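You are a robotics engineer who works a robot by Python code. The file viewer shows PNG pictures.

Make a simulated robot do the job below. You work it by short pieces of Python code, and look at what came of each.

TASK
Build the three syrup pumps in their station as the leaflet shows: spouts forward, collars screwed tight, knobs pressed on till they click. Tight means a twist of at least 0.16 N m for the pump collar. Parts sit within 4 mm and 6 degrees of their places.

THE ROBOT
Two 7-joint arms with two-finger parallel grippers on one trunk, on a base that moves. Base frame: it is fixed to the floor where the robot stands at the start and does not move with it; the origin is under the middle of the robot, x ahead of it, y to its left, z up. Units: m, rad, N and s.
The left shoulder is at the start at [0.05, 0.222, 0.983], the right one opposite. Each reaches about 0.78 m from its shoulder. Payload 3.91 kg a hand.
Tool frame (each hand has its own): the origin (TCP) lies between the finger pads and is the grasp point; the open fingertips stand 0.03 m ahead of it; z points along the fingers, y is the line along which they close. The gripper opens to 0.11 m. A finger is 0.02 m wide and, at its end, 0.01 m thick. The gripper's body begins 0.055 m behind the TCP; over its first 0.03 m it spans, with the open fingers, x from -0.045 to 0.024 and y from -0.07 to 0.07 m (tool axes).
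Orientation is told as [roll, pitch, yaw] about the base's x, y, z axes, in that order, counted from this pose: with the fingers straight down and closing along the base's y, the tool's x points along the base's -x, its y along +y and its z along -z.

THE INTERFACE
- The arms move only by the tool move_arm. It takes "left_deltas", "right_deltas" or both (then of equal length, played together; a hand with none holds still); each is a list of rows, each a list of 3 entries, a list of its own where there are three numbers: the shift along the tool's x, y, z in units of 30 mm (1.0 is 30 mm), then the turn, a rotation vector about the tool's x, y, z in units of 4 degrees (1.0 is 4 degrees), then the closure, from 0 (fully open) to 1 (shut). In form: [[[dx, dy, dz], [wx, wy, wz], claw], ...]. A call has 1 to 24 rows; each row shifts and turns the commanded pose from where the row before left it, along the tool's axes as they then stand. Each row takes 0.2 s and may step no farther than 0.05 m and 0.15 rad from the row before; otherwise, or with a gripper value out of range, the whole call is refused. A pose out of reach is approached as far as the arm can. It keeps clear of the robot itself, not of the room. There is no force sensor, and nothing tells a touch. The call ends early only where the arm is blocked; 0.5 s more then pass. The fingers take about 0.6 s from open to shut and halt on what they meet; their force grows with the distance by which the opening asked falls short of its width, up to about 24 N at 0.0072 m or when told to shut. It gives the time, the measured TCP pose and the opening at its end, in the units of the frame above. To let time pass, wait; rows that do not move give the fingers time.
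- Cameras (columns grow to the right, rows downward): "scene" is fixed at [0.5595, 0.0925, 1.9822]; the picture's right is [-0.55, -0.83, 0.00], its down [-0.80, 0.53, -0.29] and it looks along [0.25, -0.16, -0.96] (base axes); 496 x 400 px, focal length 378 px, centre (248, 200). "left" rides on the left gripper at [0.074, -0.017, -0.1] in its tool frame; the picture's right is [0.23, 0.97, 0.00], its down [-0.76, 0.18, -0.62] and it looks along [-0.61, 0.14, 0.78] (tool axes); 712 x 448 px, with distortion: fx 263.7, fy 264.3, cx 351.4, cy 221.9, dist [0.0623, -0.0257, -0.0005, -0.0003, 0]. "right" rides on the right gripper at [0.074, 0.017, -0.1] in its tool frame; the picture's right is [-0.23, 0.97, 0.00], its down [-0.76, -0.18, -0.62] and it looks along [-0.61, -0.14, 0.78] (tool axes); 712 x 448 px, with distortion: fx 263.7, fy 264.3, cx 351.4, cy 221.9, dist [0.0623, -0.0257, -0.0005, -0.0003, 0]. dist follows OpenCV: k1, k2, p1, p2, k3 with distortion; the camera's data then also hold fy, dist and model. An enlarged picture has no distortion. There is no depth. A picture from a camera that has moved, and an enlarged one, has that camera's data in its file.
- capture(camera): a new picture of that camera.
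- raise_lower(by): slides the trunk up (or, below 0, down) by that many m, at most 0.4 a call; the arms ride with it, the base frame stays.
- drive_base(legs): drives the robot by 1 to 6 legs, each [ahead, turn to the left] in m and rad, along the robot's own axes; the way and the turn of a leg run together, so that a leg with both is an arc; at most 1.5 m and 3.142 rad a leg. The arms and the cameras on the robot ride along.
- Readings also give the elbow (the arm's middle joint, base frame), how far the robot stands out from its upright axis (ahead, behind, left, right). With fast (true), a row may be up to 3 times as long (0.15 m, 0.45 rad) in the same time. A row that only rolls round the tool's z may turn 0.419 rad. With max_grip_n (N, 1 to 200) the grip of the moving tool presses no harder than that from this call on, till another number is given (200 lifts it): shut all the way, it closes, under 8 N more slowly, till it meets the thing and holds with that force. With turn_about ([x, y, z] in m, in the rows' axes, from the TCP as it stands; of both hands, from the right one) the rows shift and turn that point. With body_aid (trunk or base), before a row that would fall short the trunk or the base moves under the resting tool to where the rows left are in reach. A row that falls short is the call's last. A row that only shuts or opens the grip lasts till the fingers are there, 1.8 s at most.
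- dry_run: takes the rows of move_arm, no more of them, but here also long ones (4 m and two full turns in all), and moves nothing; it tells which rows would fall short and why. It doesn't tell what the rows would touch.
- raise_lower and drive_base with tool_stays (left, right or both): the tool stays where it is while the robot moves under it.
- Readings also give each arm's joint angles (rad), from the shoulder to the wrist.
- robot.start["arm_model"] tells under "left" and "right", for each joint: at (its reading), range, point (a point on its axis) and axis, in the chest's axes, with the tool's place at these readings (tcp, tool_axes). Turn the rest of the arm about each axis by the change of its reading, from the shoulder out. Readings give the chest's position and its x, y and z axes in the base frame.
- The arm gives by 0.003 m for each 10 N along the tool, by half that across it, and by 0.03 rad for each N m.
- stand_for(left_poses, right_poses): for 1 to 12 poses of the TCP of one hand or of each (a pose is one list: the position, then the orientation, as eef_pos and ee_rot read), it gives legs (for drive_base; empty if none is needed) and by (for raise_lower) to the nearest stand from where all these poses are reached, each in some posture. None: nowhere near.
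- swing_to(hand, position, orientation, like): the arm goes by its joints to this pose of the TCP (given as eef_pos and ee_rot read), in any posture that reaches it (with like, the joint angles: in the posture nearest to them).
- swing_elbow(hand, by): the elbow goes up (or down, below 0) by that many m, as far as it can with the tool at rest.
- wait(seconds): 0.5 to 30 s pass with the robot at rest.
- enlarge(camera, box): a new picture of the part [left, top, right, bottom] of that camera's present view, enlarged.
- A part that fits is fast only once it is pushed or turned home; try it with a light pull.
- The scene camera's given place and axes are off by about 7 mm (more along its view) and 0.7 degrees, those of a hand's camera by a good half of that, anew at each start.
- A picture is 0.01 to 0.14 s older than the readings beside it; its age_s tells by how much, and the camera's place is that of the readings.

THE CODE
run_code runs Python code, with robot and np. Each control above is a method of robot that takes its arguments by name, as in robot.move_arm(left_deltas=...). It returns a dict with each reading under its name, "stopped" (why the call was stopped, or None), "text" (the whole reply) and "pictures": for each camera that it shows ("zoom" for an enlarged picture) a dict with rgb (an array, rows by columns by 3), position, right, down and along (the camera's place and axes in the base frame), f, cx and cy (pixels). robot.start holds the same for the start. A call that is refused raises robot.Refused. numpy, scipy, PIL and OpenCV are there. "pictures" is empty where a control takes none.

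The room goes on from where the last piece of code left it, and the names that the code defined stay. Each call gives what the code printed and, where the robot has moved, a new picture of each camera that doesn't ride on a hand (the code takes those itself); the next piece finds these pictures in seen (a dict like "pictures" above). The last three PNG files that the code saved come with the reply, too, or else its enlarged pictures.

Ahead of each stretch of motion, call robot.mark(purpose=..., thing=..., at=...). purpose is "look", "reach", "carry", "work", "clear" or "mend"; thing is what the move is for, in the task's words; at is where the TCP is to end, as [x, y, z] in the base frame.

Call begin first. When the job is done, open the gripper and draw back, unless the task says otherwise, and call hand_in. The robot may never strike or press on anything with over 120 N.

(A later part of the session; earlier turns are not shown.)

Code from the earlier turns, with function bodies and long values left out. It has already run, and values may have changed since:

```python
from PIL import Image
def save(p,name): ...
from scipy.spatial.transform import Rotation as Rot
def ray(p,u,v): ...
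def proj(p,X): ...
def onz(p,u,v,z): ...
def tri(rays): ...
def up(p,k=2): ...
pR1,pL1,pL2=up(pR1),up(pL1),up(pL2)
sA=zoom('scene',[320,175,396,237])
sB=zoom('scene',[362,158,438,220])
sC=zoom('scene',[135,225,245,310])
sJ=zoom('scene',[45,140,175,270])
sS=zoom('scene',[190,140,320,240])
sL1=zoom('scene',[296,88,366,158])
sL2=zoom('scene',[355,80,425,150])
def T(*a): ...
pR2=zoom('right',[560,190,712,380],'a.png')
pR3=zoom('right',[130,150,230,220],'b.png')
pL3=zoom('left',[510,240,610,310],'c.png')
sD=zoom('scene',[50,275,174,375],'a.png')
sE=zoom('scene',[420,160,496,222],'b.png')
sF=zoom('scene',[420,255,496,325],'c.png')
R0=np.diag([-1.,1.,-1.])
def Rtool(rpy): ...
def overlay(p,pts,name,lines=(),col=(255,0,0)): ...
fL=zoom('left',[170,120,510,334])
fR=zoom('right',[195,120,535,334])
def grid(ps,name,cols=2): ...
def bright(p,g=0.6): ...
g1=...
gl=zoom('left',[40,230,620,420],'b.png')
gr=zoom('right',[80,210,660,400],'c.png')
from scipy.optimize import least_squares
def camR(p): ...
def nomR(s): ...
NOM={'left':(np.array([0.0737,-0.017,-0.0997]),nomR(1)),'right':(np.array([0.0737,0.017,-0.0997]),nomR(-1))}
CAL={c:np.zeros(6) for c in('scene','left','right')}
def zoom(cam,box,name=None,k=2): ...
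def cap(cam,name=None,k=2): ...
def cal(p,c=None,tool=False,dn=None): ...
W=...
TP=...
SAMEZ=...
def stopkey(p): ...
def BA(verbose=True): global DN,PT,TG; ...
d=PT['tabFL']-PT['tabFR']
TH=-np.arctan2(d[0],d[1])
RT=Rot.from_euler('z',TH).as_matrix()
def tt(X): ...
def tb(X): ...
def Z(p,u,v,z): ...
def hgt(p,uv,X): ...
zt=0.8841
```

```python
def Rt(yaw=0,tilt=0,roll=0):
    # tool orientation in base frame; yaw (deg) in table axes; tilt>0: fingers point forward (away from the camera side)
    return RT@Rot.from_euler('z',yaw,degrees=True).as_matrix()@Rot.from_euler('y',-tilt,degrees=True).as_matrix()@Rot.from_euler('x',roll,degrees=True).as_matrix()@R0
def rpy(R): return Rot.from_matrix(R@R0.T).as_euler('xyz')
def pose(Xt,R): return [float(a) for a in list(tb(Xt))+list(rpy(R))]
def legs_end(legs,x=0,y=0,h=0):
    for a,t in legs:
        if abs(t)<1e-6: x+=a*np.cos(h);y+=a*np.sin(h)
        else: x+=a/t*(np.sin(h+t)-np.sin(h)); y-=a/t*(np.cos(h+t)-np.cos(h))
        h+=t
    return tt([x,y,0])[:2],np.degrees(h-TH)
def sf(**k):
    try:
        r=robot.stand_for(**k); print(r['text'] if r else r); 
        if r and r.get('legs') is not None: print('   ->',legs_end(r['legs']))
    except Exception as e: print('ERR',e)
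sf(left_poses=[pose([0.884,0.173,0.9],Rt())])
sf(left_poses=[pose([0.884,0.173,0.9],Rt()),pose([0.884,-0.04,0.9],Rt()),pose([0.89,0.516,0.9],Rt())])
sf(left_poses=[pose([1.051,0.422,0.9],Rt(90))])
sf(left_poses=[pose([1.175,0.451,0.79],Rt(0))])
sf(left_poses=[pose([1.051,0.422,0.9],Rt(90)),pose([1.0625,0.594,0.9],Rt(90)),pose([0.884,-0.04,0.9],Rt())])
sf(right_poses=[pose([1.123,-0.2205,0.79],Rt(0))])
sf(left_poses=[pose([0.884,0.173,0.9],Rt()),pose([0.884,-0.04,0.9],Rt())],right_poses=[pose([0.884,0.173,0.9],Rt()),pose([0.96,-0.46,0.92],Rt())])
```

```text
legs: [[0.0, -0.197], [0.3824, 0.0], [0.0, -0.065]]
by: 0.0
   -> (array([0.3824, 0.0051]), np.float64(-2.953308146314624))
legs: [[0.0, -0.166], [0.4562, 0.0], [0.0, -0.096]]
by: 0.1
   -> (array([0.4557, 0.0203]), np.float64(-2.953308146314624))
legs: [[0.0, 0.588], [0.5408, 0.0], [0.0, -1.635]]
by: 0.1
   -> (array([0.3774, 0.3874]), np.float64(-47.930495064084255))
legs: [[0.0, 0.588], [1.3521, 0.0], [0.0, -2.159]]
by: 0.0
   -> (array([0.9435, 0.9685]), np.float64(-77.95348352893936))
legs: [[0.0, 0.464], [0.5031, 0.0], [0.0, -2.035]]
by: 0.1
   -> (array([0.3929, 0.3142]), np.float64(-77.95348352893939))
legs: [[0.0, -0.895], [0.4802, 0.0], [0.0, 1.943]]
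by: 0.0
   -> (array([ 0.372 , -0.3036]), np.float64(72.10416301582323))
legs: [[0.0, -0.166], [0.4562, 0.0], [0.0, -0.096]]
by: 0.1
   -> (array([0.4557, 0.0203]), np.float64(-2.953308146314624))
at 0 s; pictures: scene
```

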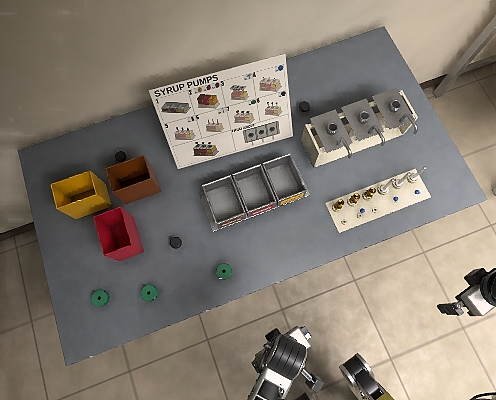

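```python
AM=robot.start['arm_model']
def fk(h,q,joints=False):
    m=AM[h]; R=np.eye(3); t=np.zeros(3); A=[];Pp=[]
    for i in range(7):
        a=np.array(m['axis'][i]);a=a/np.linalg.norm(a);p=np.array(m['point'][i])
        A.append(R@a);Pp.append(R@p+t)
        Ri=Rot.from_rotvec(a*(q[i]-m['at'][i])).as_matrix()
        t=R@(p-Ri@p)+t; R=R@Ri
    P=R@np.array(m['tcp'])+t; Ro=R@np.array(m['tool_axes']).T
    return (P,Ro,np.array(A),np.array(Pp)) if joints else (P,Ro)
def ik(h,P,R,q0,it=60,margin=0.03):
    lo,hi=np.array(AM[h]['range']).T; lo=lo+margin;hi=hi-margin; q=np.clip(np.array(q0,float),lo,hi)
    for k in range(it):
        p,r,A,Pp=fk(h,q,True); e=np.concatenate([P-p,0.3*Rot.from_matrix(R@r.T).as_rotvec()])
        if np.linalg.norm(e)<3e-4: return q,True
        J=np.concatenate([np.cross(A,p-Pp).T,0.3*A.T]); act=np.ones(7,bool)
        for _ in range(3):
            Ja=J*act; dq=Ja.T@np.linalg.solve(Ja@Ja.T+1e-4*np.eye(6),e)
            bad=((q<=lo+1e-6)&(dq<0))|((q>=hi-1e-6)&(dq>0))
            if not (bad&act).any(): break
            act&=~bad
        s=np.abs(dq).max(); q=np.clip(q+dq*min(1,0.4/max(s,1e-9)),lo,hi)
    return q,False
for x in (1.0,1.05,1.08,1.11):
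    print(x); sf(left_poses=[pose([x,0.3,0.85],Rt())],right_poses=[pose([x,-0.15,0.85],Rt())])
for x in (1.05,1.08,1.11,1.15):
    print(x); sf(left_poses=[pose([x,0.3,1.0],Rt())],right_poses=[pose([x,-0.15,1.0],Rt())])
p=zoom('scene',[230,290,496,400],'a.png')
```

```text
1.0
legs: [[0.0, -0.166], [0.4562, 0.0], [0.0, -0.096]]
by: 0.0
   -> (array([0.4557, 0.0203]), np.float64(-2.953308146314624))
1.05
legs: None
by: None
1.08
legs: None
by: None
1.11
legs: None
by: None
1.05
legs: None
by: None
1.08
legs: None
by: None
1.11
legs: None
by: None
1.15
legs: None
by: None
at 0 s; pictures: scene, a.png
```

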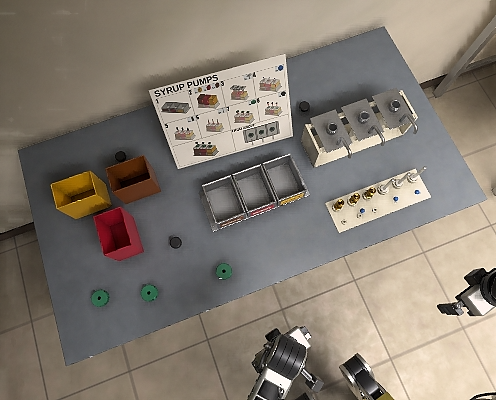

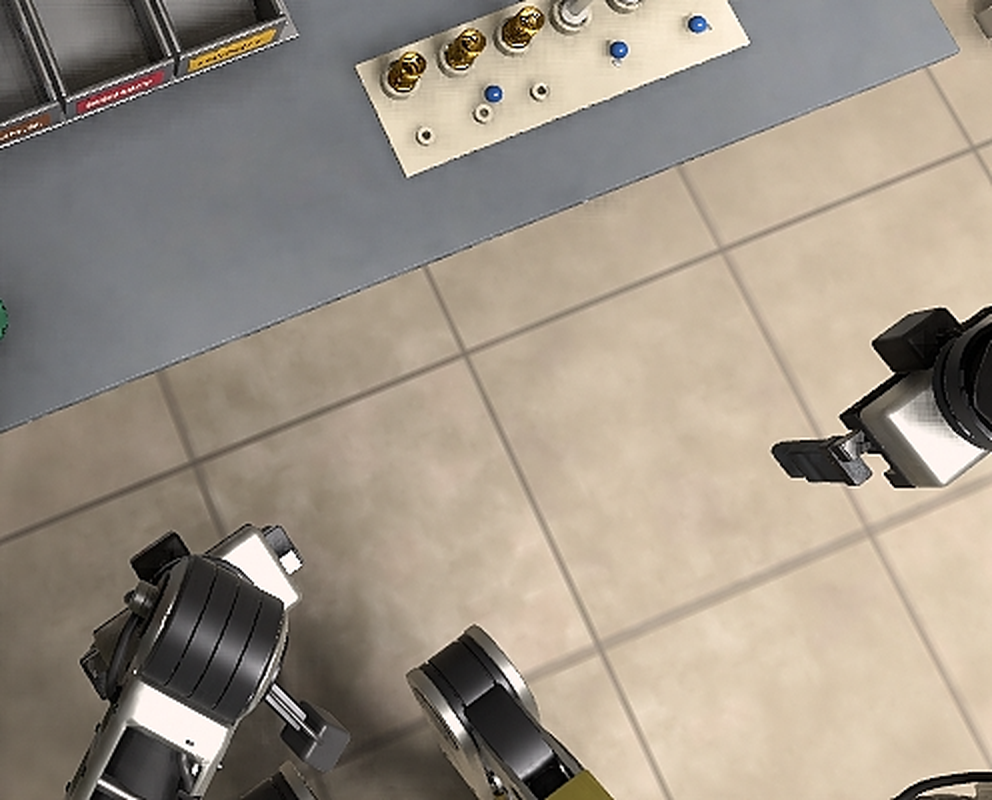

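```python
import time
out=set()
t0=time.time()
for y in (0.25,0.1,-0.05):
  for x in (1.10,1.14,1.17,1.20):
    for hand in ('left','right'):
        try:
            r=robot.stand_for(**{hand+'_poses':[pose([x,y,0.85],Rt())]})
            if r.get('legs') is not None:
                e=legs_end(r['legs']); print(hand,x,y,np.round(e[0],3),round(e[1]),r['by'])
        except Exception as ex: print(ex)
print(time.time()-t0)
```

```text
left 1.1 0.25 [0.393 0.314] -78 0.0
right 1.1 0.25 [0.393 0.314] 72 -0.1
left 1.14 0.25 [0.393 0.314] -78 0.0
right 1.14 0.25 [0.393 0.314] 72 -0.1
left 1.17 0.25 [0.393 0.314] -78 0.0
right 1.17 0.25 [1.016 0.985] -3 0.0
right 1.2 0.25 [1.016 0.985] -3 0.0
left 1.1 0.1 [0.382 0.005] -48 0.0
right 1.1 0.1 [0.382 0.005] 72 0.0
left 1.14 0.1 [0.382 0.005] -78 0.0
right 1.14 0.1 [0.382 0.005] 72 0.0
left 1.1 -0.05 [0.382 0.005] -78 0.0
right 1.1 -0.05 [0.382 0.005] 72 0.0
left 1.14 -0.05 [0.382 0.005] -78 0.0
right 1.14 -0.05 [0.382 0.005] 72 0.0
13.407397031784058
at 0 s; pictures: scene
```

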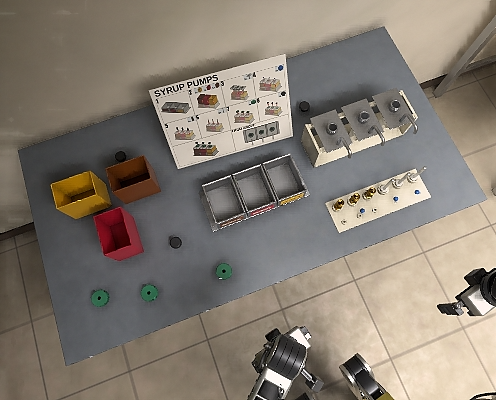

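```python
LAST=dict(robot.start)
def upd(r):
    global LAST
    LAST=r
    if r.get('stopped'): print('STOPPED:',r['stopped'])
    return r
def cur(h): return tt(np.array(LAST[h+'_eef_pos'])), Rtool(LAST[h+'_ee_rot'])
def ang(R): return Rot.from_matrix(RT.T@R@R0.T).as_euler('xyz',degrees=True)
def show():
    for h in('left','right'):
        X,R=cur(h); print(h,X,np.round(ang(R),2),'open',LAST[h+'_opening'],'q',np.round(LAST[h+'_joint angles'],2),'elbow',tt(LAST[h+'_elbow']))
    b=LAST['robot x, y, heading']; print('t',LAST['t'],'base',tt([b[0],b[1],0])[:2],round(np.degrees(b[2]-TH),1),'chest z',LAST['chest position'][2])
def f(x):
    e=legs_end([[x[0],x[1]],[x[2],np.radians(-45)+TH-x[1]]]); return [e[0][0]-0.39,e[0][1]-0.27,(x[2]-0.16)*0.1]
s=least_squares(f,[0.3,0.8,0.2]).x
legs=[[float(s[0]),float(s[1])],[float(s[2]),float(np.radians(-45)+TH-s[1])]]; print(legs,legs_end(legs))
robot.mark(purpose='reach',thing='red jar',at=[float(a) for a in tb([0.8935,0.516,0.895])])
upd(robot.raise_lower(by=0.14)); 
upd(robot.drive_base(legs=legs)); print(LAST['text']); show()
a1=cap('left','a.png'); a2=cap('right','b.png')
```

```text
[[0.37000760839122465, 1.0594045433578019], [0.16, -2.05525775577609]] (array([0.39, 0.27]), np.float64(-45.000000000000014))
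t: 10.2
left_eef_pos: [0.7779, -0.1436, 1.1818]
left_ee_rot: [0.001, 0.0, -0.968]
left_opening: 0.11
left_joint angles: [1.986, 0.325, -1.351, 1.26, 1.868, -2.012, 1.047]
left_elbow: [0.8691, 0.0975, 1.246]
right_eef_pos: [0.3661, -0.2736, 1.2513]
right_ee_rot: [-0.001, 0.001, -0.969]
right_opening: 0.11
right_joint angles: [-0.113, 2.299, 0.663, 1.597, -0.773, 1.929, -2.667]
right_elbow: [0.1368, -0.1334, 1.3271]
trunk travel left (down, up): [-0.365, 0.118]
robot x, y, heading: [0.4471, 0.1825, -0.969]
stands out: [0.504, 0.293, 0.368, 0.509]
chest position: [0.4476, 0.1857, 1.1219]
chest axes: [[0.567, -0.8237, 0.0003], [0.8237, 0.567, -0.0001], [-0.0001, 0.0003, 1.0]]
cut short: leg 2
left [0.7907 0.0221 1.1818] [  0.06   0.   -43.4 ] open 0.11 q [ 1.99  0.32 -1.35  1.26  1.87 -2.01  1.05] elbow [0.8296 0.2769 1.246 ]
right [ 0.4152 -0.1911  1.2513] [ -0.06   0.06 -43.46] open 0.11 q [-0.11  2.3   0.66  1.6  -0.77  1.93 -2.67] elbow [ 0.1616 -0.1019  1.3271]
t 10.2 base [0.3991 0.2719] -43.5 chest z 1.1219
at 10 s; pictures: scene, a.png, b.png
```

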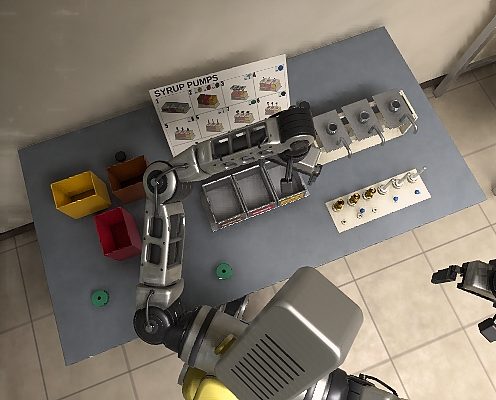

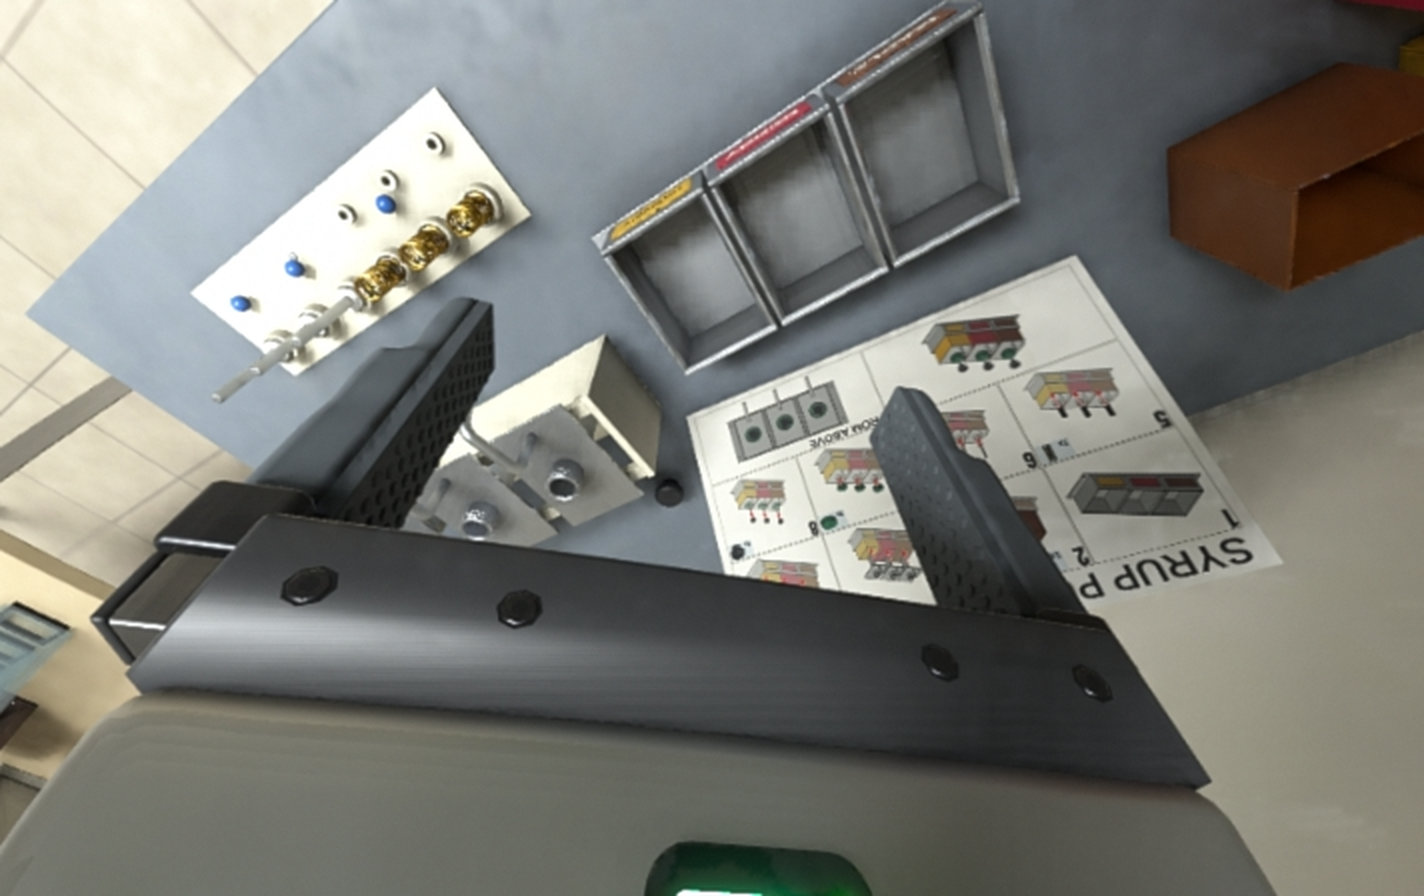

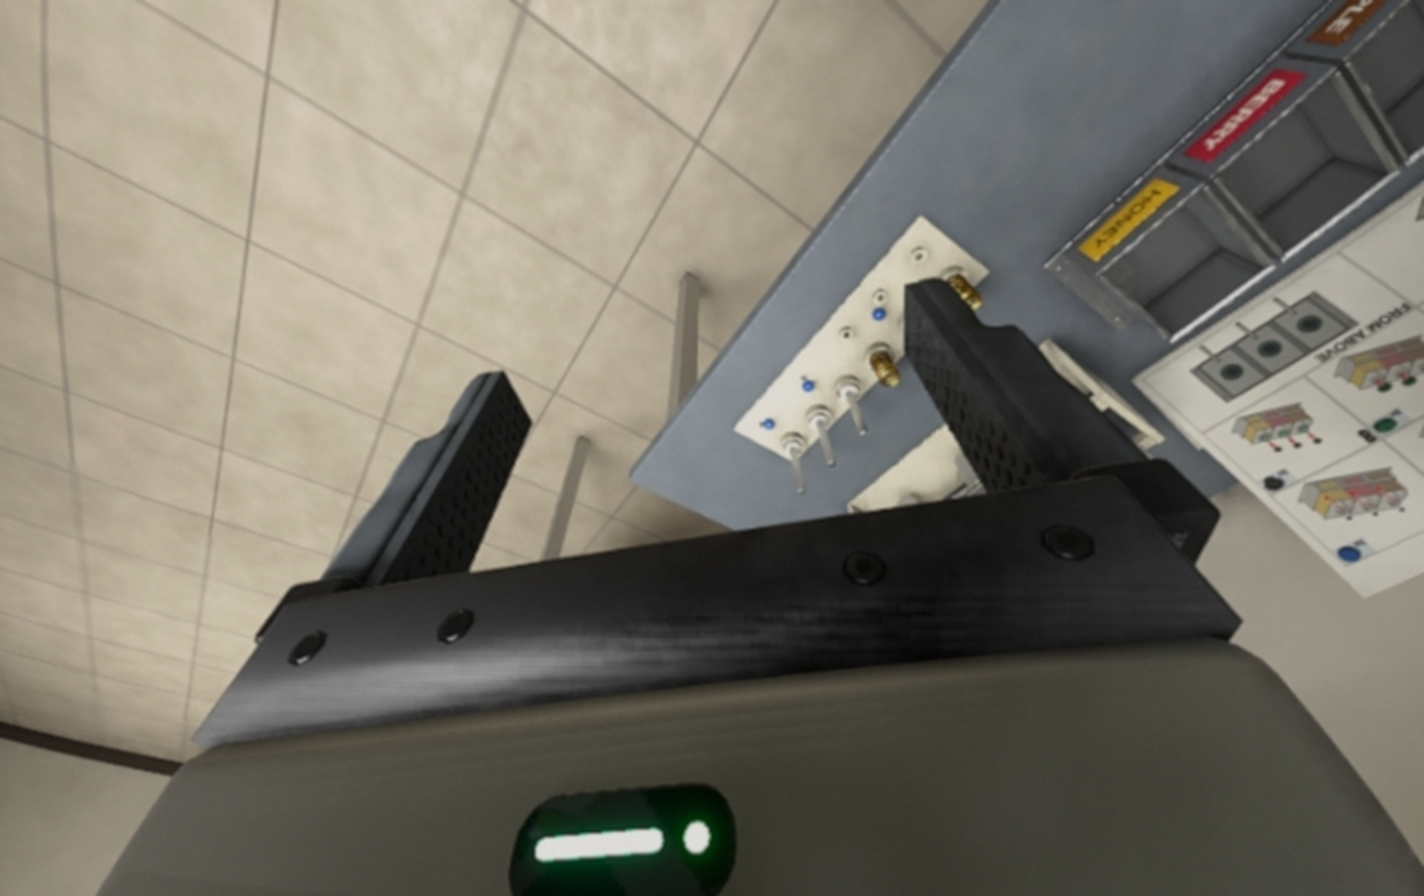

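```python
print({k:v for k,v in LAST.items() if k not in('pictures','text')})
s1=zoom('scene',[130,240,390,400],'a.png')
lS=zoom('left',[285,0,525,195],'b.png')
rS=zoom('right',[510,0,712,180],'c.png')
```

```text
{'stopped': None, 't': 10.2, 'left_eef_pos': [0.7779, -0.1436, 1.1818], 'left_ee_rot': [0.001, 0.0, -0.968], 'left_opening': 0.11, 'left_joint angles': [1.986, 0.325, -1.351, 1.26, 1.868, -2.012, 1.047], 'left_elbow': [0.8691, 0.0975, 1.246], 'right_eef_pos': [0.3661, -0.2736, 1.2513], 'right_ee_rot': [-0.001, 0.001, -0.969], 'right_opening': 0.11, 'right_joint angles': [-0.113, 2.299, 0.663, 1.597, -0.773, 1.929, -2.667], 'right_elbow': [0.1368, -0.1334, 1.3271], 'trunk travel left (down, up)': [-0.365, 0.118], 'robot x, y, heading': [0.4471, 0.1825, -0.969], 'stands out': [0.504, 0.293, 0.368, 0.509], 'chest position': [0.4476, 0.1857, 1.1219], 'chest axes': [[0.567, -0.8237, 0.0003], [0.8237, 0.567, -0.0001], [-0.0001, 0.0003, 1.0]], 'cut short': 'leg 2'}
at 10 s; pictures: a.png, b.png, c.png
```

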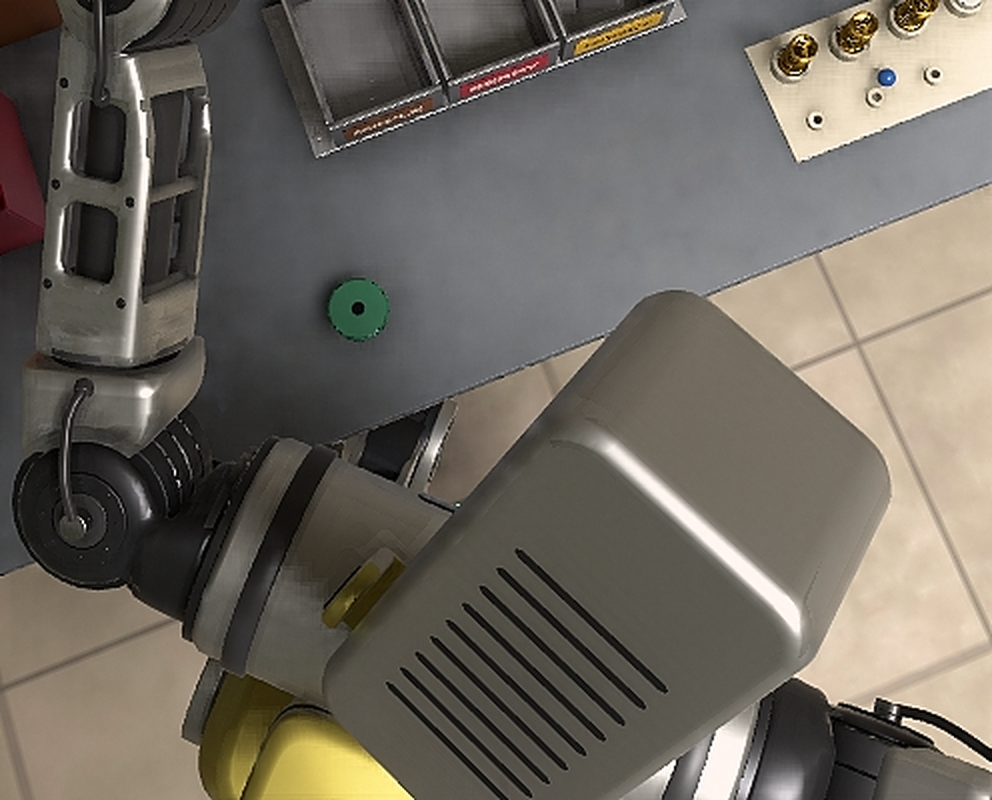

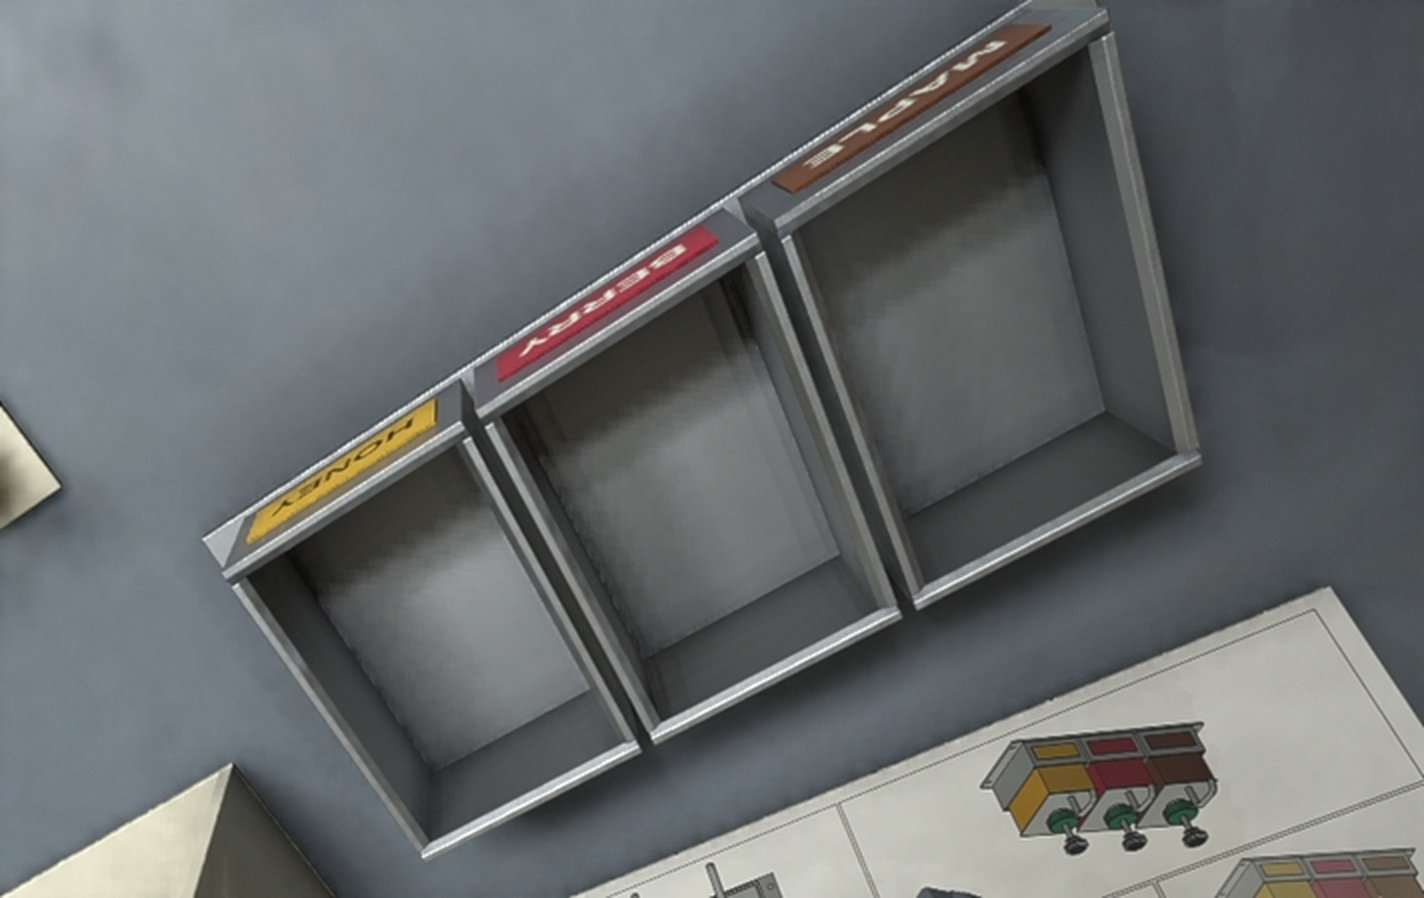

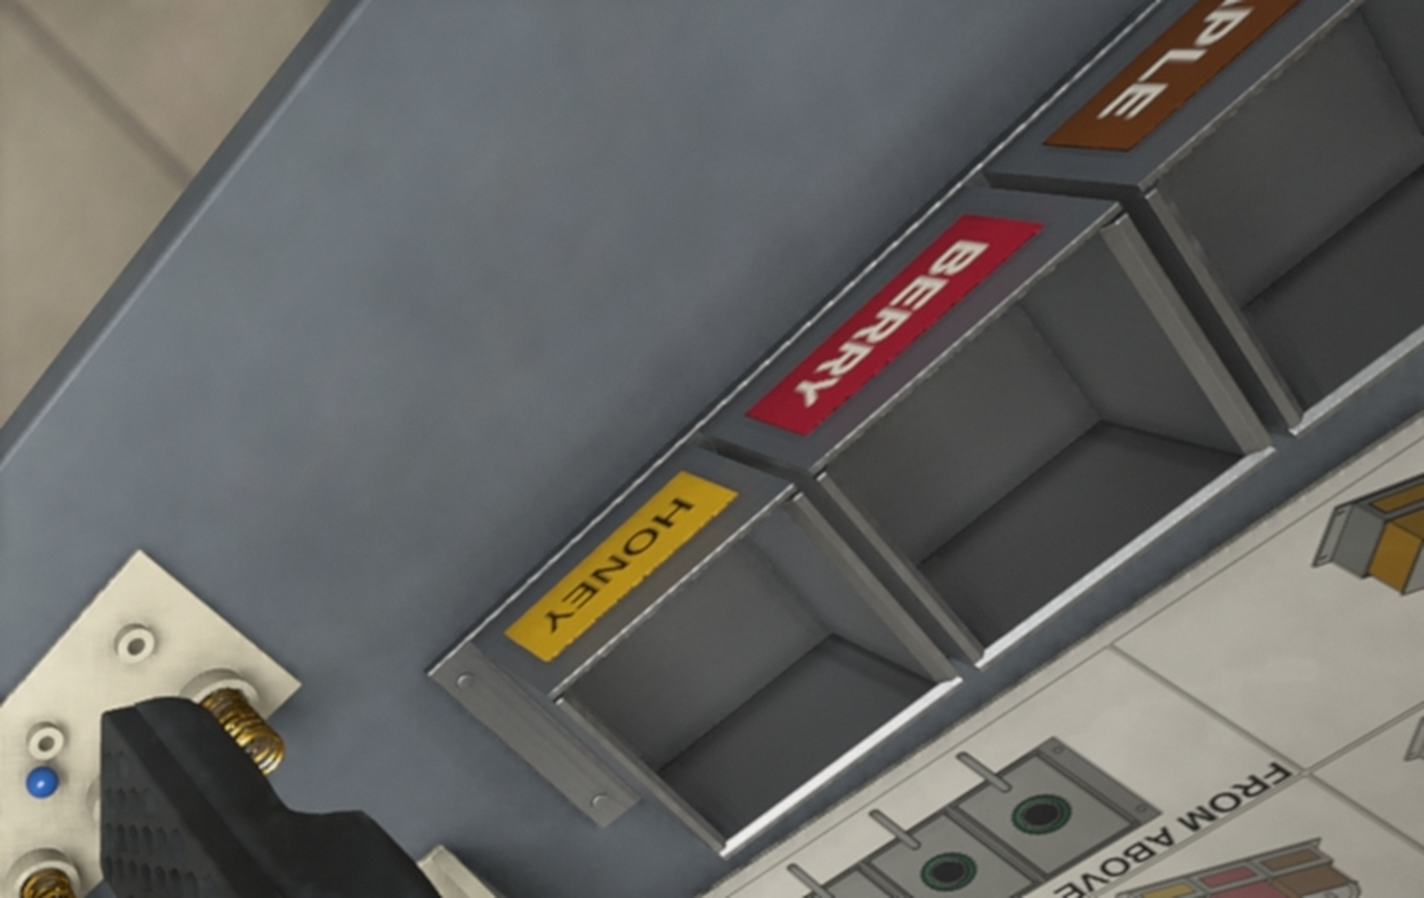

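```python
lT=zoom('left',[85,35,275,205],'a.png')
lL=zoom('left',[195,160,365,285],'b.png')
rT=zoom('right',[310,100,510,260],'c.png')
```

```text
at 10 s; pictures: a.png, b.png, c.png
```

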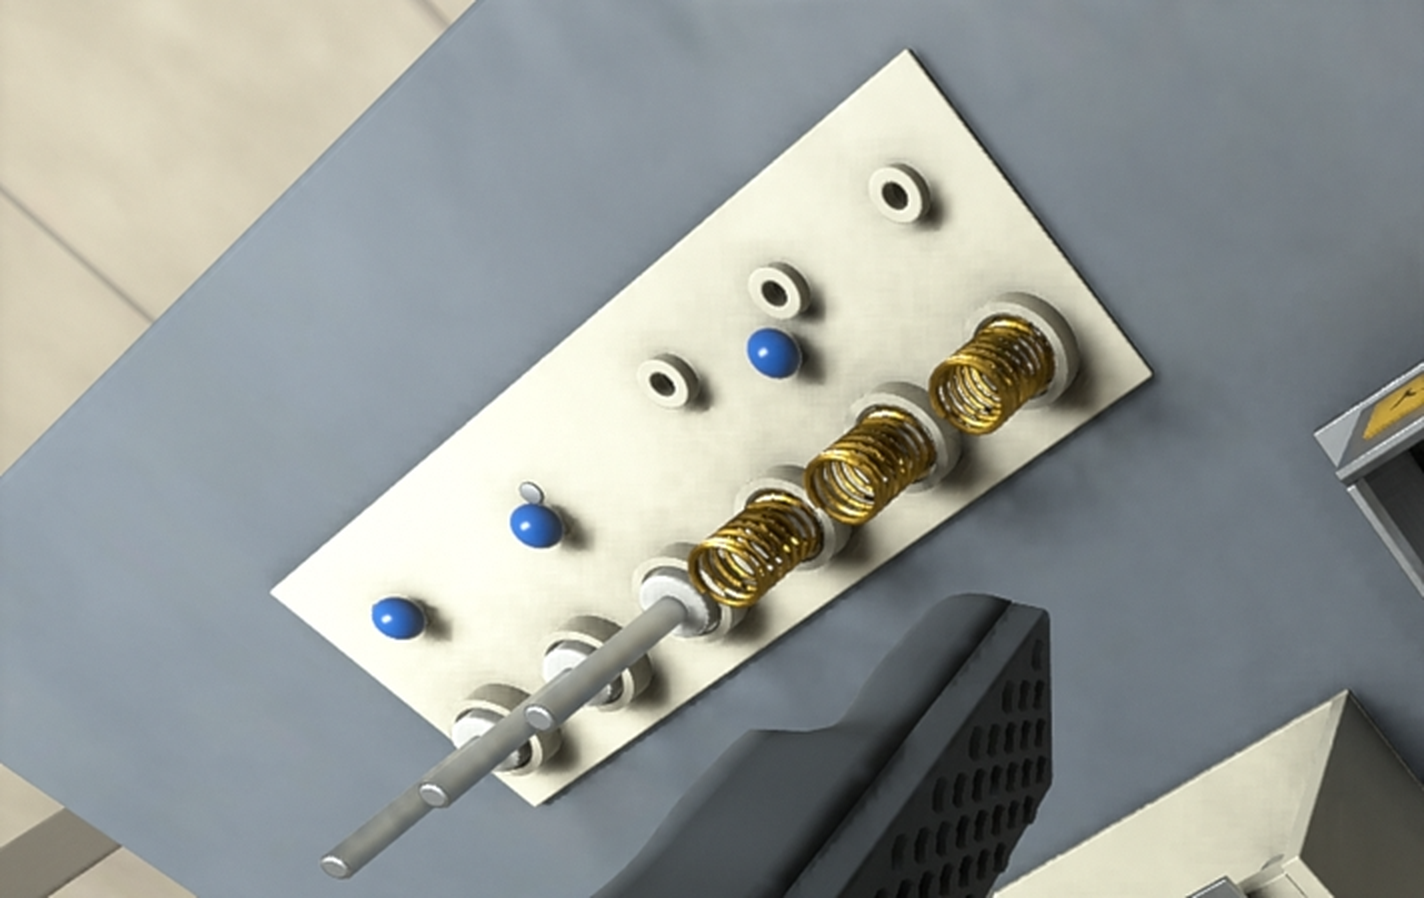

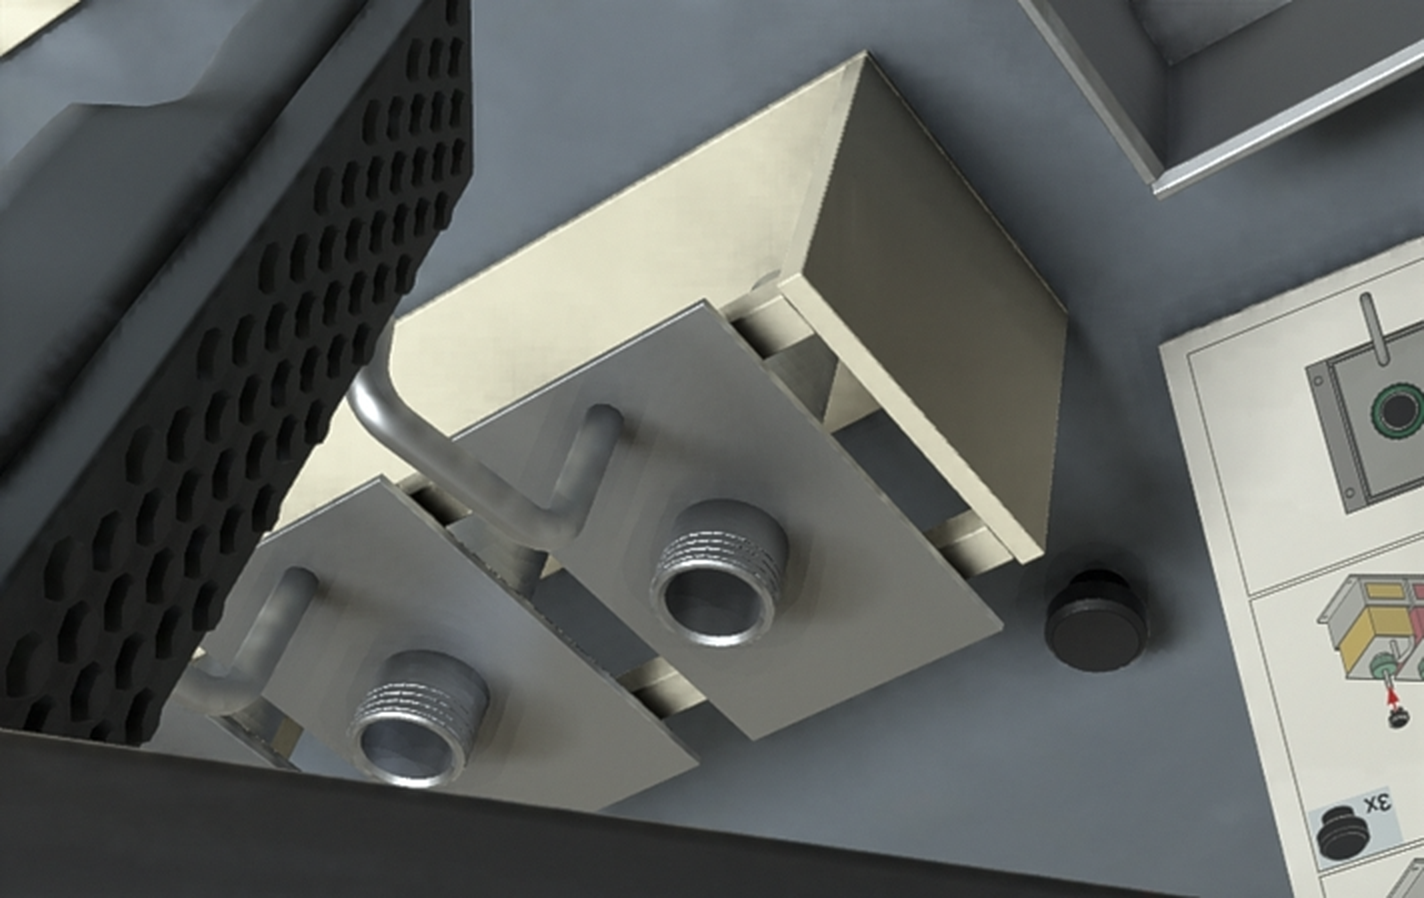

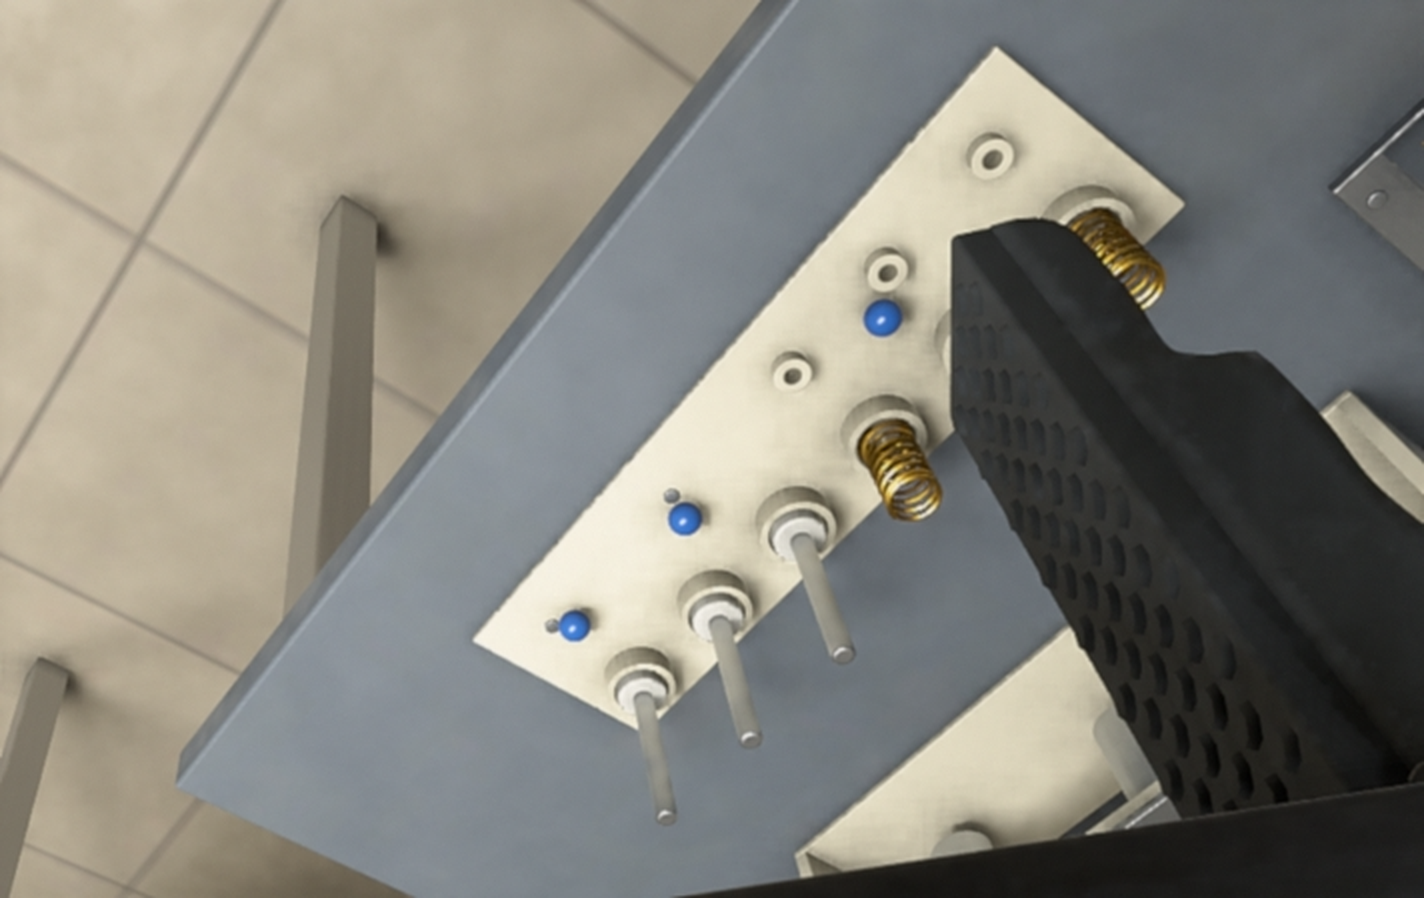

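```python
def add(n,*obs): W.setdefault(n,[]).extend(obs)
add('trayFL',(lT,906,50),(rT,996,47)); add('trayBL',(lT,1151,375),(rT,1184,204))
add('trayFR',(lT,271,593),(rT,473,640),(sB,899,504))
add('ring1',(lT,895,195),(rT,992,158)); add('ring2',(lT,774,292),(rT,887,272)); add('ring3',(lT,662,382),(rT,792,374))
add('ball1',(lT,773,353),(rT,882.5,317.5)); add('ball2',(lT,536,525),(rT,684.5,519)); add('ball3',(lT,398,618),(rT,574,626))
add('rod1',(lT,540,716),(rT,843,655),(sB,406,280)); add('rod2',(lT,433,794),(rT,751,740)); add('rod3',(lT,334,866),(rT,667,817))
add('tabFR',(rT,177,785)); add('stFR',(lS,203,540),(rS,428,673))
add('rackFLt',(lL,801,274)); add('rackBLt',(lL,1043,555),(sL1,204,419))
add('neck1',(lL,712.5,602),(sL1,514,444)); add('neck2',(lL,409,745),(sL1,880,314))
add('lid1FL',(lL,705,301),(sL1,446,741)); add('lid1BL',(lL,1002,628),(sL1,257,348)); add('lid1BR',(lL,755,741),(sL1,548,245))
add('lid2FL',(lL,382,477),(sL1,811,608)); add('lid2BL',(lL,697,766),(sL1,613,221))
add('knob3',(lL,1095,638),(sL1,195,198))
add('spr1',(lT,969,397),(sA,273,359)); add('spr2',(lT,843,485),(sA,479,282),(pR1,960,652)); add('spr3',(lT,728,571),(sA,683,202),(rT,915,496),(pR1,743,656))
# bay corners (lip ends of the back wall) and label corners
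add('b3BR',(lS,425,857),(rS,724,854),(sS,765,125)); add('b3BL',(lS,640,749),(rS,961,680),(sS,553,198))
add('b2BR',(lS,655,742),(rS,980,666),(sS,540,204)); add('b2BL',(lS,900,616),(rS,1274,451),(sS,324,281))
add('b1BR',(lS,918,608),(rS,1295,434),(sS,310,287)); add('b1BL',(lS,1200,461),(sS,92,365))
add('labH',(lS,247,545),(rS,547,662)); add('labB',(lS,498,382),(rS,805,435)); add('labB2',(lS,718,241),(rS,1044,224)); add('labM',(lS,793,193),(rS,1128,151))
SAMEZ+= [('trayFL','trayFR'),('rod1','rod2'),('b3BR','b1BL'),('b3BR','b2BL'),('neck1','neck2'),('lid1FL','lid1BL'),('rackFLt','rackBLt')]
BA(False)
for n in PT: print(n,tt(PT[n]))
print({k:np.round(v*1000,1) for k,v in DN.items()})
```

```text
big tip -1 1 left [-2.3322 -5.4513]
rms 0.5106271722856532
scene [  0.8946   5.8097  -1.9018  -6.9852 -16.9408  -4.8869] sd [1.7 3.1 1.8 2.6 1.5 1.1]
left [ 0.4797 -3.2176  0.8972  2.0452  1.3711  6.463 ] sd [0.2 0.4 1.  1.6 1.1 0.9]
right [  1.6796  -0.0005  -0.2482 -10.3557  -4.3182  -2.8999] sd [0.2 0.4 1.  1.5 1.  0.8]
tool [ 0.0097  0.0551  0.0299  0.0225  0.025  -0.0625  0.0456]
trayFL [ 0.6586 -0.1442  0.7596]
trayBL [ 0.7679 -0.1444  0.7597]
ring1 [ 0.685  -0.1739  0.7686]
ring2 [ 0.6849 -0.2299  0.7687]
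ring3 [ 0.6848 -0.2856  0.7686]
ball1 [ 0.6974 -0.2452  0.7689]
ball2 [ 0.6939 -0.3669  0.7687]
ball3 [ 0.6899 -0.4437  0.7686]
rod3 [ 0.7393 -0.4541  0.8645]
rod2 [ 0.7392 -0.398   0.8644]
col1 [0.6764 0.2503 0.7756]
col2 [0.6979 0.4917 0.7755]
stFL [0.8121 0.2413 0.76  ]
stFR [ 0.8127 -0.1084  0.76  ]
tabFL [0.5849 0.7911 0.7559]
tabFR [ 0.5843 -0.6572  0.7559]
redbFR [0.8316 0.4734 0.756 ]
redbFL [0.8315 0.5578 0.756 ]
redtFR [0.8321 0.4741 0.885 ]
redtBR [0.956 0.473 0.885]
redtBL [0.9561 0.5579 0.885 ]
yeltFL [1.0208 0.6564 0.885 ]
yeltFR [1.0215 0.5315 0.8851]
yeltBL [1.1061 0.6557 0.8849]
rackFLt [ 0.8993 -0.1598  0.8777]
trayFR [ 0.6584 -0.484   0.7595]
rod1 [ 0.7393 -0.342   0.8644]
rackBLt [ 1.0086 -0.16    0.8777]
neck1 [ 0.9561 -0.2262  0.9091]
neck2 [ 0.9555 -0.3362  0.909 ]
lid1FL [ 0.8896 -0.1793  0.8877]
lid1BL [ 1.0188 -0.1796  0.8877]
lid1BR [ 1.0187 -0.269   0.8883]
lid2FL [ 0.8896 -0.2895  0.8873]
lid2BL [ 1.0175 -0.2887  0.8903]
knob3 [ 1.1258 -0.2231  0.7744]
spr1 [ 0.7391 -0.1743  0.8175]
spr2 [ 0.7385 -0.2297  0.8188]
spr3 [ 0.7389 -0.2855  0.819 ]
b3BR [ 0.9513 -0.0878  0.825 ]
b3BL [0.9532 0.0103 0.824 ]
b2BR [0.9524 0.0169 0.8252]
b2BL [0.9531 0.1154 0.825 ]
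b1BR [0.9535 0.1222 0.8241]
b1BL [0.9532 0.2208 0.8251]
labH [ 0.8135 -0.0793  0.8107]
labB [0.813  0.0259 0.8111]
labB2 [0.8132 0.1061 0.8105]
labM [0.8134 0.1312 0.8102]
{('left', np.float64(0.3845), np.float64(0.0676), np.float64(1.1415)): array([-0.1, -0.2,  0.1,  0.1, -0.1, -0.5]), ('left', np.float64(0.7227), np.float64(-0.0931), np.float64(1.2817)): array([ 0.1,  0.3, -0.5,  0.5,  0.4,  0.1]), ('right', np.float64(0.2563), np.float64(-0.311), np.float64(1.2109)): array([ 0.4, -0.1, -0.2, -0.3, -0.3,  0.1]), ('right', np.float64(0.3377), np.float64(-0.2014), np.float64(1.349)): array([-0.3, -0. ,  0.6, -0.3, -0.2, -0.4])}
at 10 s; pictures: none, as the robot has not moved
```

```python
from scipy.spatial.transform import Slerp
CMD={}; CL={'left':0.0,'right':0.0}
def sync(h=None):
    for k in ([h] if h else ['left','right']): CMD[k]=cur(k)
sync()
def claw(w): return float(np.clip(1-w/0.11,0,1))
def WP(X,R=None,c=None,r=0.05,v=0.22): return dict(X=np.array(X,float),R=R,c=c,r=r,v=v)
def rint(Ra,Rb,s): return Rot.from_rotvec(s*Rot.from_matrix(Rb@Ra.T).as_rotvec()).as_matrix()@Ra
def traj(X0,Ra,c0,wps,acc=0.45,wmax=0.68,n=None):
    K=[dict(X=X0,R=Ra,c=c0,r=0,v=1)]
    for w in wps:
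        w=dict(w); w['R']=K[-1]['R'] if w['R'] is None else w['R']; w['c']=K[-1]['c'] if w['c'] is None else w['c']; K.append(w)
    def mix(a,b,s): return dict(X=a['X']+(b['X']-a['X'])*s,R=rint(a['R'],b['R'],s),c=a['c']+(b['c']-a['c'])*s)
    def ln(a,b): return max(np.linalg.norm(a['X']-b['X']),0.3*Rot.from_matrix(a['R'].T@b['R']).magnitude(),1e-6)
    L=[ln(K[i],K[i+1]) for i in range(len(K)-1)]
    rr=[0]+[min(K[i]['r'],L[i-1]*(0.5 if i>1 else 0.9),L[i]*(0.5 if i<len(K)-2 else 0.9)) for i in range(1,len(K)-1)]+[0]
    S=[];V=[]
    for i in range(len(K)-1):
        a,b=K[i],K[i+1]; s0,s1=rr[i]/L[i],1-rr[i+1]/L[i]
        for s in np.linspace(s0,s1,max(3,int((s1-s0)*L[i]/0.002)),endpoint=False): S.append(mix(a,b,s));V.append(b['v'])
        if rr[i+1]>0:
            c=K[i+2]; A=mix(a,b,s1); C=mix(b,c,rr[i+1]/L[i+1])
            for s in np.linspace(0,1,max(4,int(2*rr[i+1]/0.002)),endpoint=False): S.append(mix(mix(A,b,s),mix(b,C,s),s));V.append(b['v']*(1-s)+c['v']*s)
    S.append(K[-1]);V.append(V[-1])
    ds=np.array([ln(S[i],S[i+1]) for i in range(len(S)-1)])
    da=np.array([Rot.from_matrix(S[i]['R'].T@S[i+1]['R']).magnitude() for i in range(len(S)-1)])
    v=np.array(V,float); v[:-1]=np.minimum(v[:-1],wmax*ds/np.maximum(da,1e-9)); v[0]=min(v[0],0.03);v[-1]=min(v[-1],0.015)
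    for i in range(1,len(v)): v[i]=min(v[i],np.sqrt(v[i-1]**2+2*acc*ds[i-1]))
    for i in range(len(v)-2,-1,-1): v[i]=min(v[i],np.sqrt(v[i+1]**2+2*acc*ds[i]))
    t=np.concatenate([[0],np.cumsum(ds/(0.5*(v[:-1]+v[1:])))]); N=max(1,int(np.ceil(t[-1]/0.2)),n or 0); out=[]
    for tk in np.linspace(0,t[-1],N+1)[1:]:
        i=min(np.searchsorted(t,tk,'right')-1,len(S)-2); out.append(mix(S[i],S[i+1],min(1,(tk-t[i])/(t[i+1]-t[i]))))
    return out
def torows(X,R,tr):
    rows=[]
    for s in tr:
        rows.append([[float(a) for a in R.T@tb(s['X']-X)/0.03],[float(a) for a in Rot.from_matrix(R.T@s['R']).as_rotvec()/np.radians(4)],float(np.clip(s['c'],0,1))]); X,R=s['X'],s['R']
    return rows
def err(h):
    X,R=cur(h); return (X-CMD[h][0])*1000, tt(Rot.from_matrix(R@CMD[h][1].T).as_rotvec())*1000
def rep(h):
    X,R=cur(h); e=err(h); print(h,X,np.round(ang(R),2),'open',LAST[h+'_opening'],'| err mm',np.round(e[0],1),'mrad',np.round(e[1],1),'q',np.round(LAST[h+'_joint angles'],2),'t',LAST['t'])
def play(trs,**kw):
    N=max(len(t) for t in trs.values())
    trs={h:t+[t[-1]]*(N-len(t)) for h,t in trs.items()}
    for i in range(0,N,24):
        a={h+'_deltas':torows(*CMD[h],t[i:i+24]) for h,t in trs.items()}
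        r=upd(robot.move_arm(**a,**kw))
        extra={k:v for k,v in r.items() if k not in robot.start and k!='pictures'}
        if extra: print('EXTRA',extra)
        for h,t in trs.items(): s=t[min(i+24,N)-1]; CMD[h]=(s['X'].copy(),s['R'].copy()); CL[h]=s['c']
        if r.get('stopped') or any('short' in k for k in extra): print(r['text']); [rep(h) for h in trs]; raise RuntimeError('move ended early')
    for h in trs: rep(h)
    return r
def go(h,wps,**kw): return play({h:traj(*CMD[h],CL[h],wps)},**kw)
def dry(h,wps):
    tr=traj(*CMD[h],CL[h],wps); n=len(tr)
    if n>24: tr=[tr[int(round(i))] for i in np.linspace(n/24-1,n-1,24)]
    r=robot.dry_run(**{h+'_deltas':torows(*CMD[h],tr)}); print(n,'rows:',r['text'])
def grip(h,c,**kw): return play({h:[dict(X=CMD[h][0],R=CMD[h][1],c=c)]},**kw)
def mark(p,t,X): robot.mark(purpose=p,thing=t,at=[float(a) for a in tb(X)])
BAY=[np.array([0.8836,y]) for y in(0.1715,0.0664,-0.0388)]
dry('left',[WP([0.894,0.5155,0.96],Rt(0))])
dry('left',[WP([0.894,0.5155,0.96],Rt(0)),WP([0.894,0.5155,0.895]),WP([0.894,0.5155,1.0]),WP([0.8836,0.066,1.0]),WP([0.8836,0.066,0.9]),WP([0.8836,0.066,1.0]),WP([1.051,0.422,0.96],Rt(90)),WP([1.051,0.422,0.895])])
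dry('left',[WP([0.894,0.5155,0.96],Rt(0)),WP([0.8836,0.066,1.0]),WP([1.051,0.422,0.96],Rt(-90)),WP([1.051,0.422,0.895]),WP([1.0635,0.594,0.895]),WP([1.0635,0.594,1.05]),WP([0.8836,-0.039,1.05],Rt(0))])
```

```text
15 rows: every row is in reach
43 rows: every row is in reach
57 rows: every row is in reach
at 10 s; pictures: scene
```

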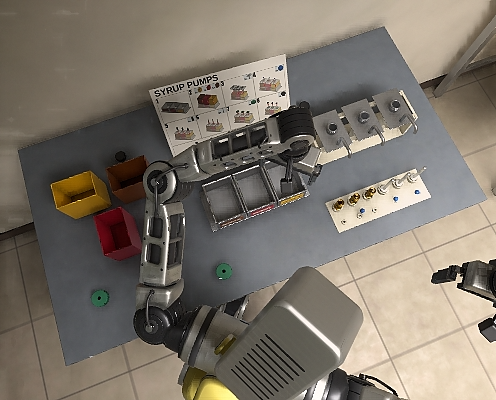

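```python
mark('reach','red jar',[0.894,0.5155,0.895])
go('left',[WP([0.894,0.5155,1.03],Rt(0),r=0.08),WP([0.894,0.5155,0.95])])
def box(c,lx,ly,z,yaw=0):
    Rz=Rot.from_euler('z',yaw,degrees=True).as_matrix()
    return [tb(np.array([c[0],c[1],z])+Rz@np.array([a*lx/2,b*ly/2,0])) for a,b in((-1,-1),(-1,1),(1,1),(1,-1),(-1,-1))]
l1=zoom('left',[110,30,590,330]); overlay(cal(l1),[],'a.png',[box([0.894,0.5155],0.125,0.085,0.885)])
X,R=cur('left'); print(R.T@(l1['position']-tb(X)))
```

```text
EXTRA {'left hand out of reach, approached as far as the arm can': 'row 10 (row 10: joint 6 at its end (1 is at the shoulder); short by 0.03 m and 0.035 rad)', "left joints allow a turn about the tool's z of": [4.189, -1.745]}
left [0.861  0.3518 1.0773] [  0.06   0.11 -14.47] open 0.11 | err mm [ -33.  -163.7  127.3] mrad [   1.2    1.9 -252.5] q [ 2.18  1.55 -1.63  2.15  1.91 -2.02  1.18] t 12.6
[ 0.0737 -0.0184 -0.1006]
at 13 s; pictures: scene, a.png
```

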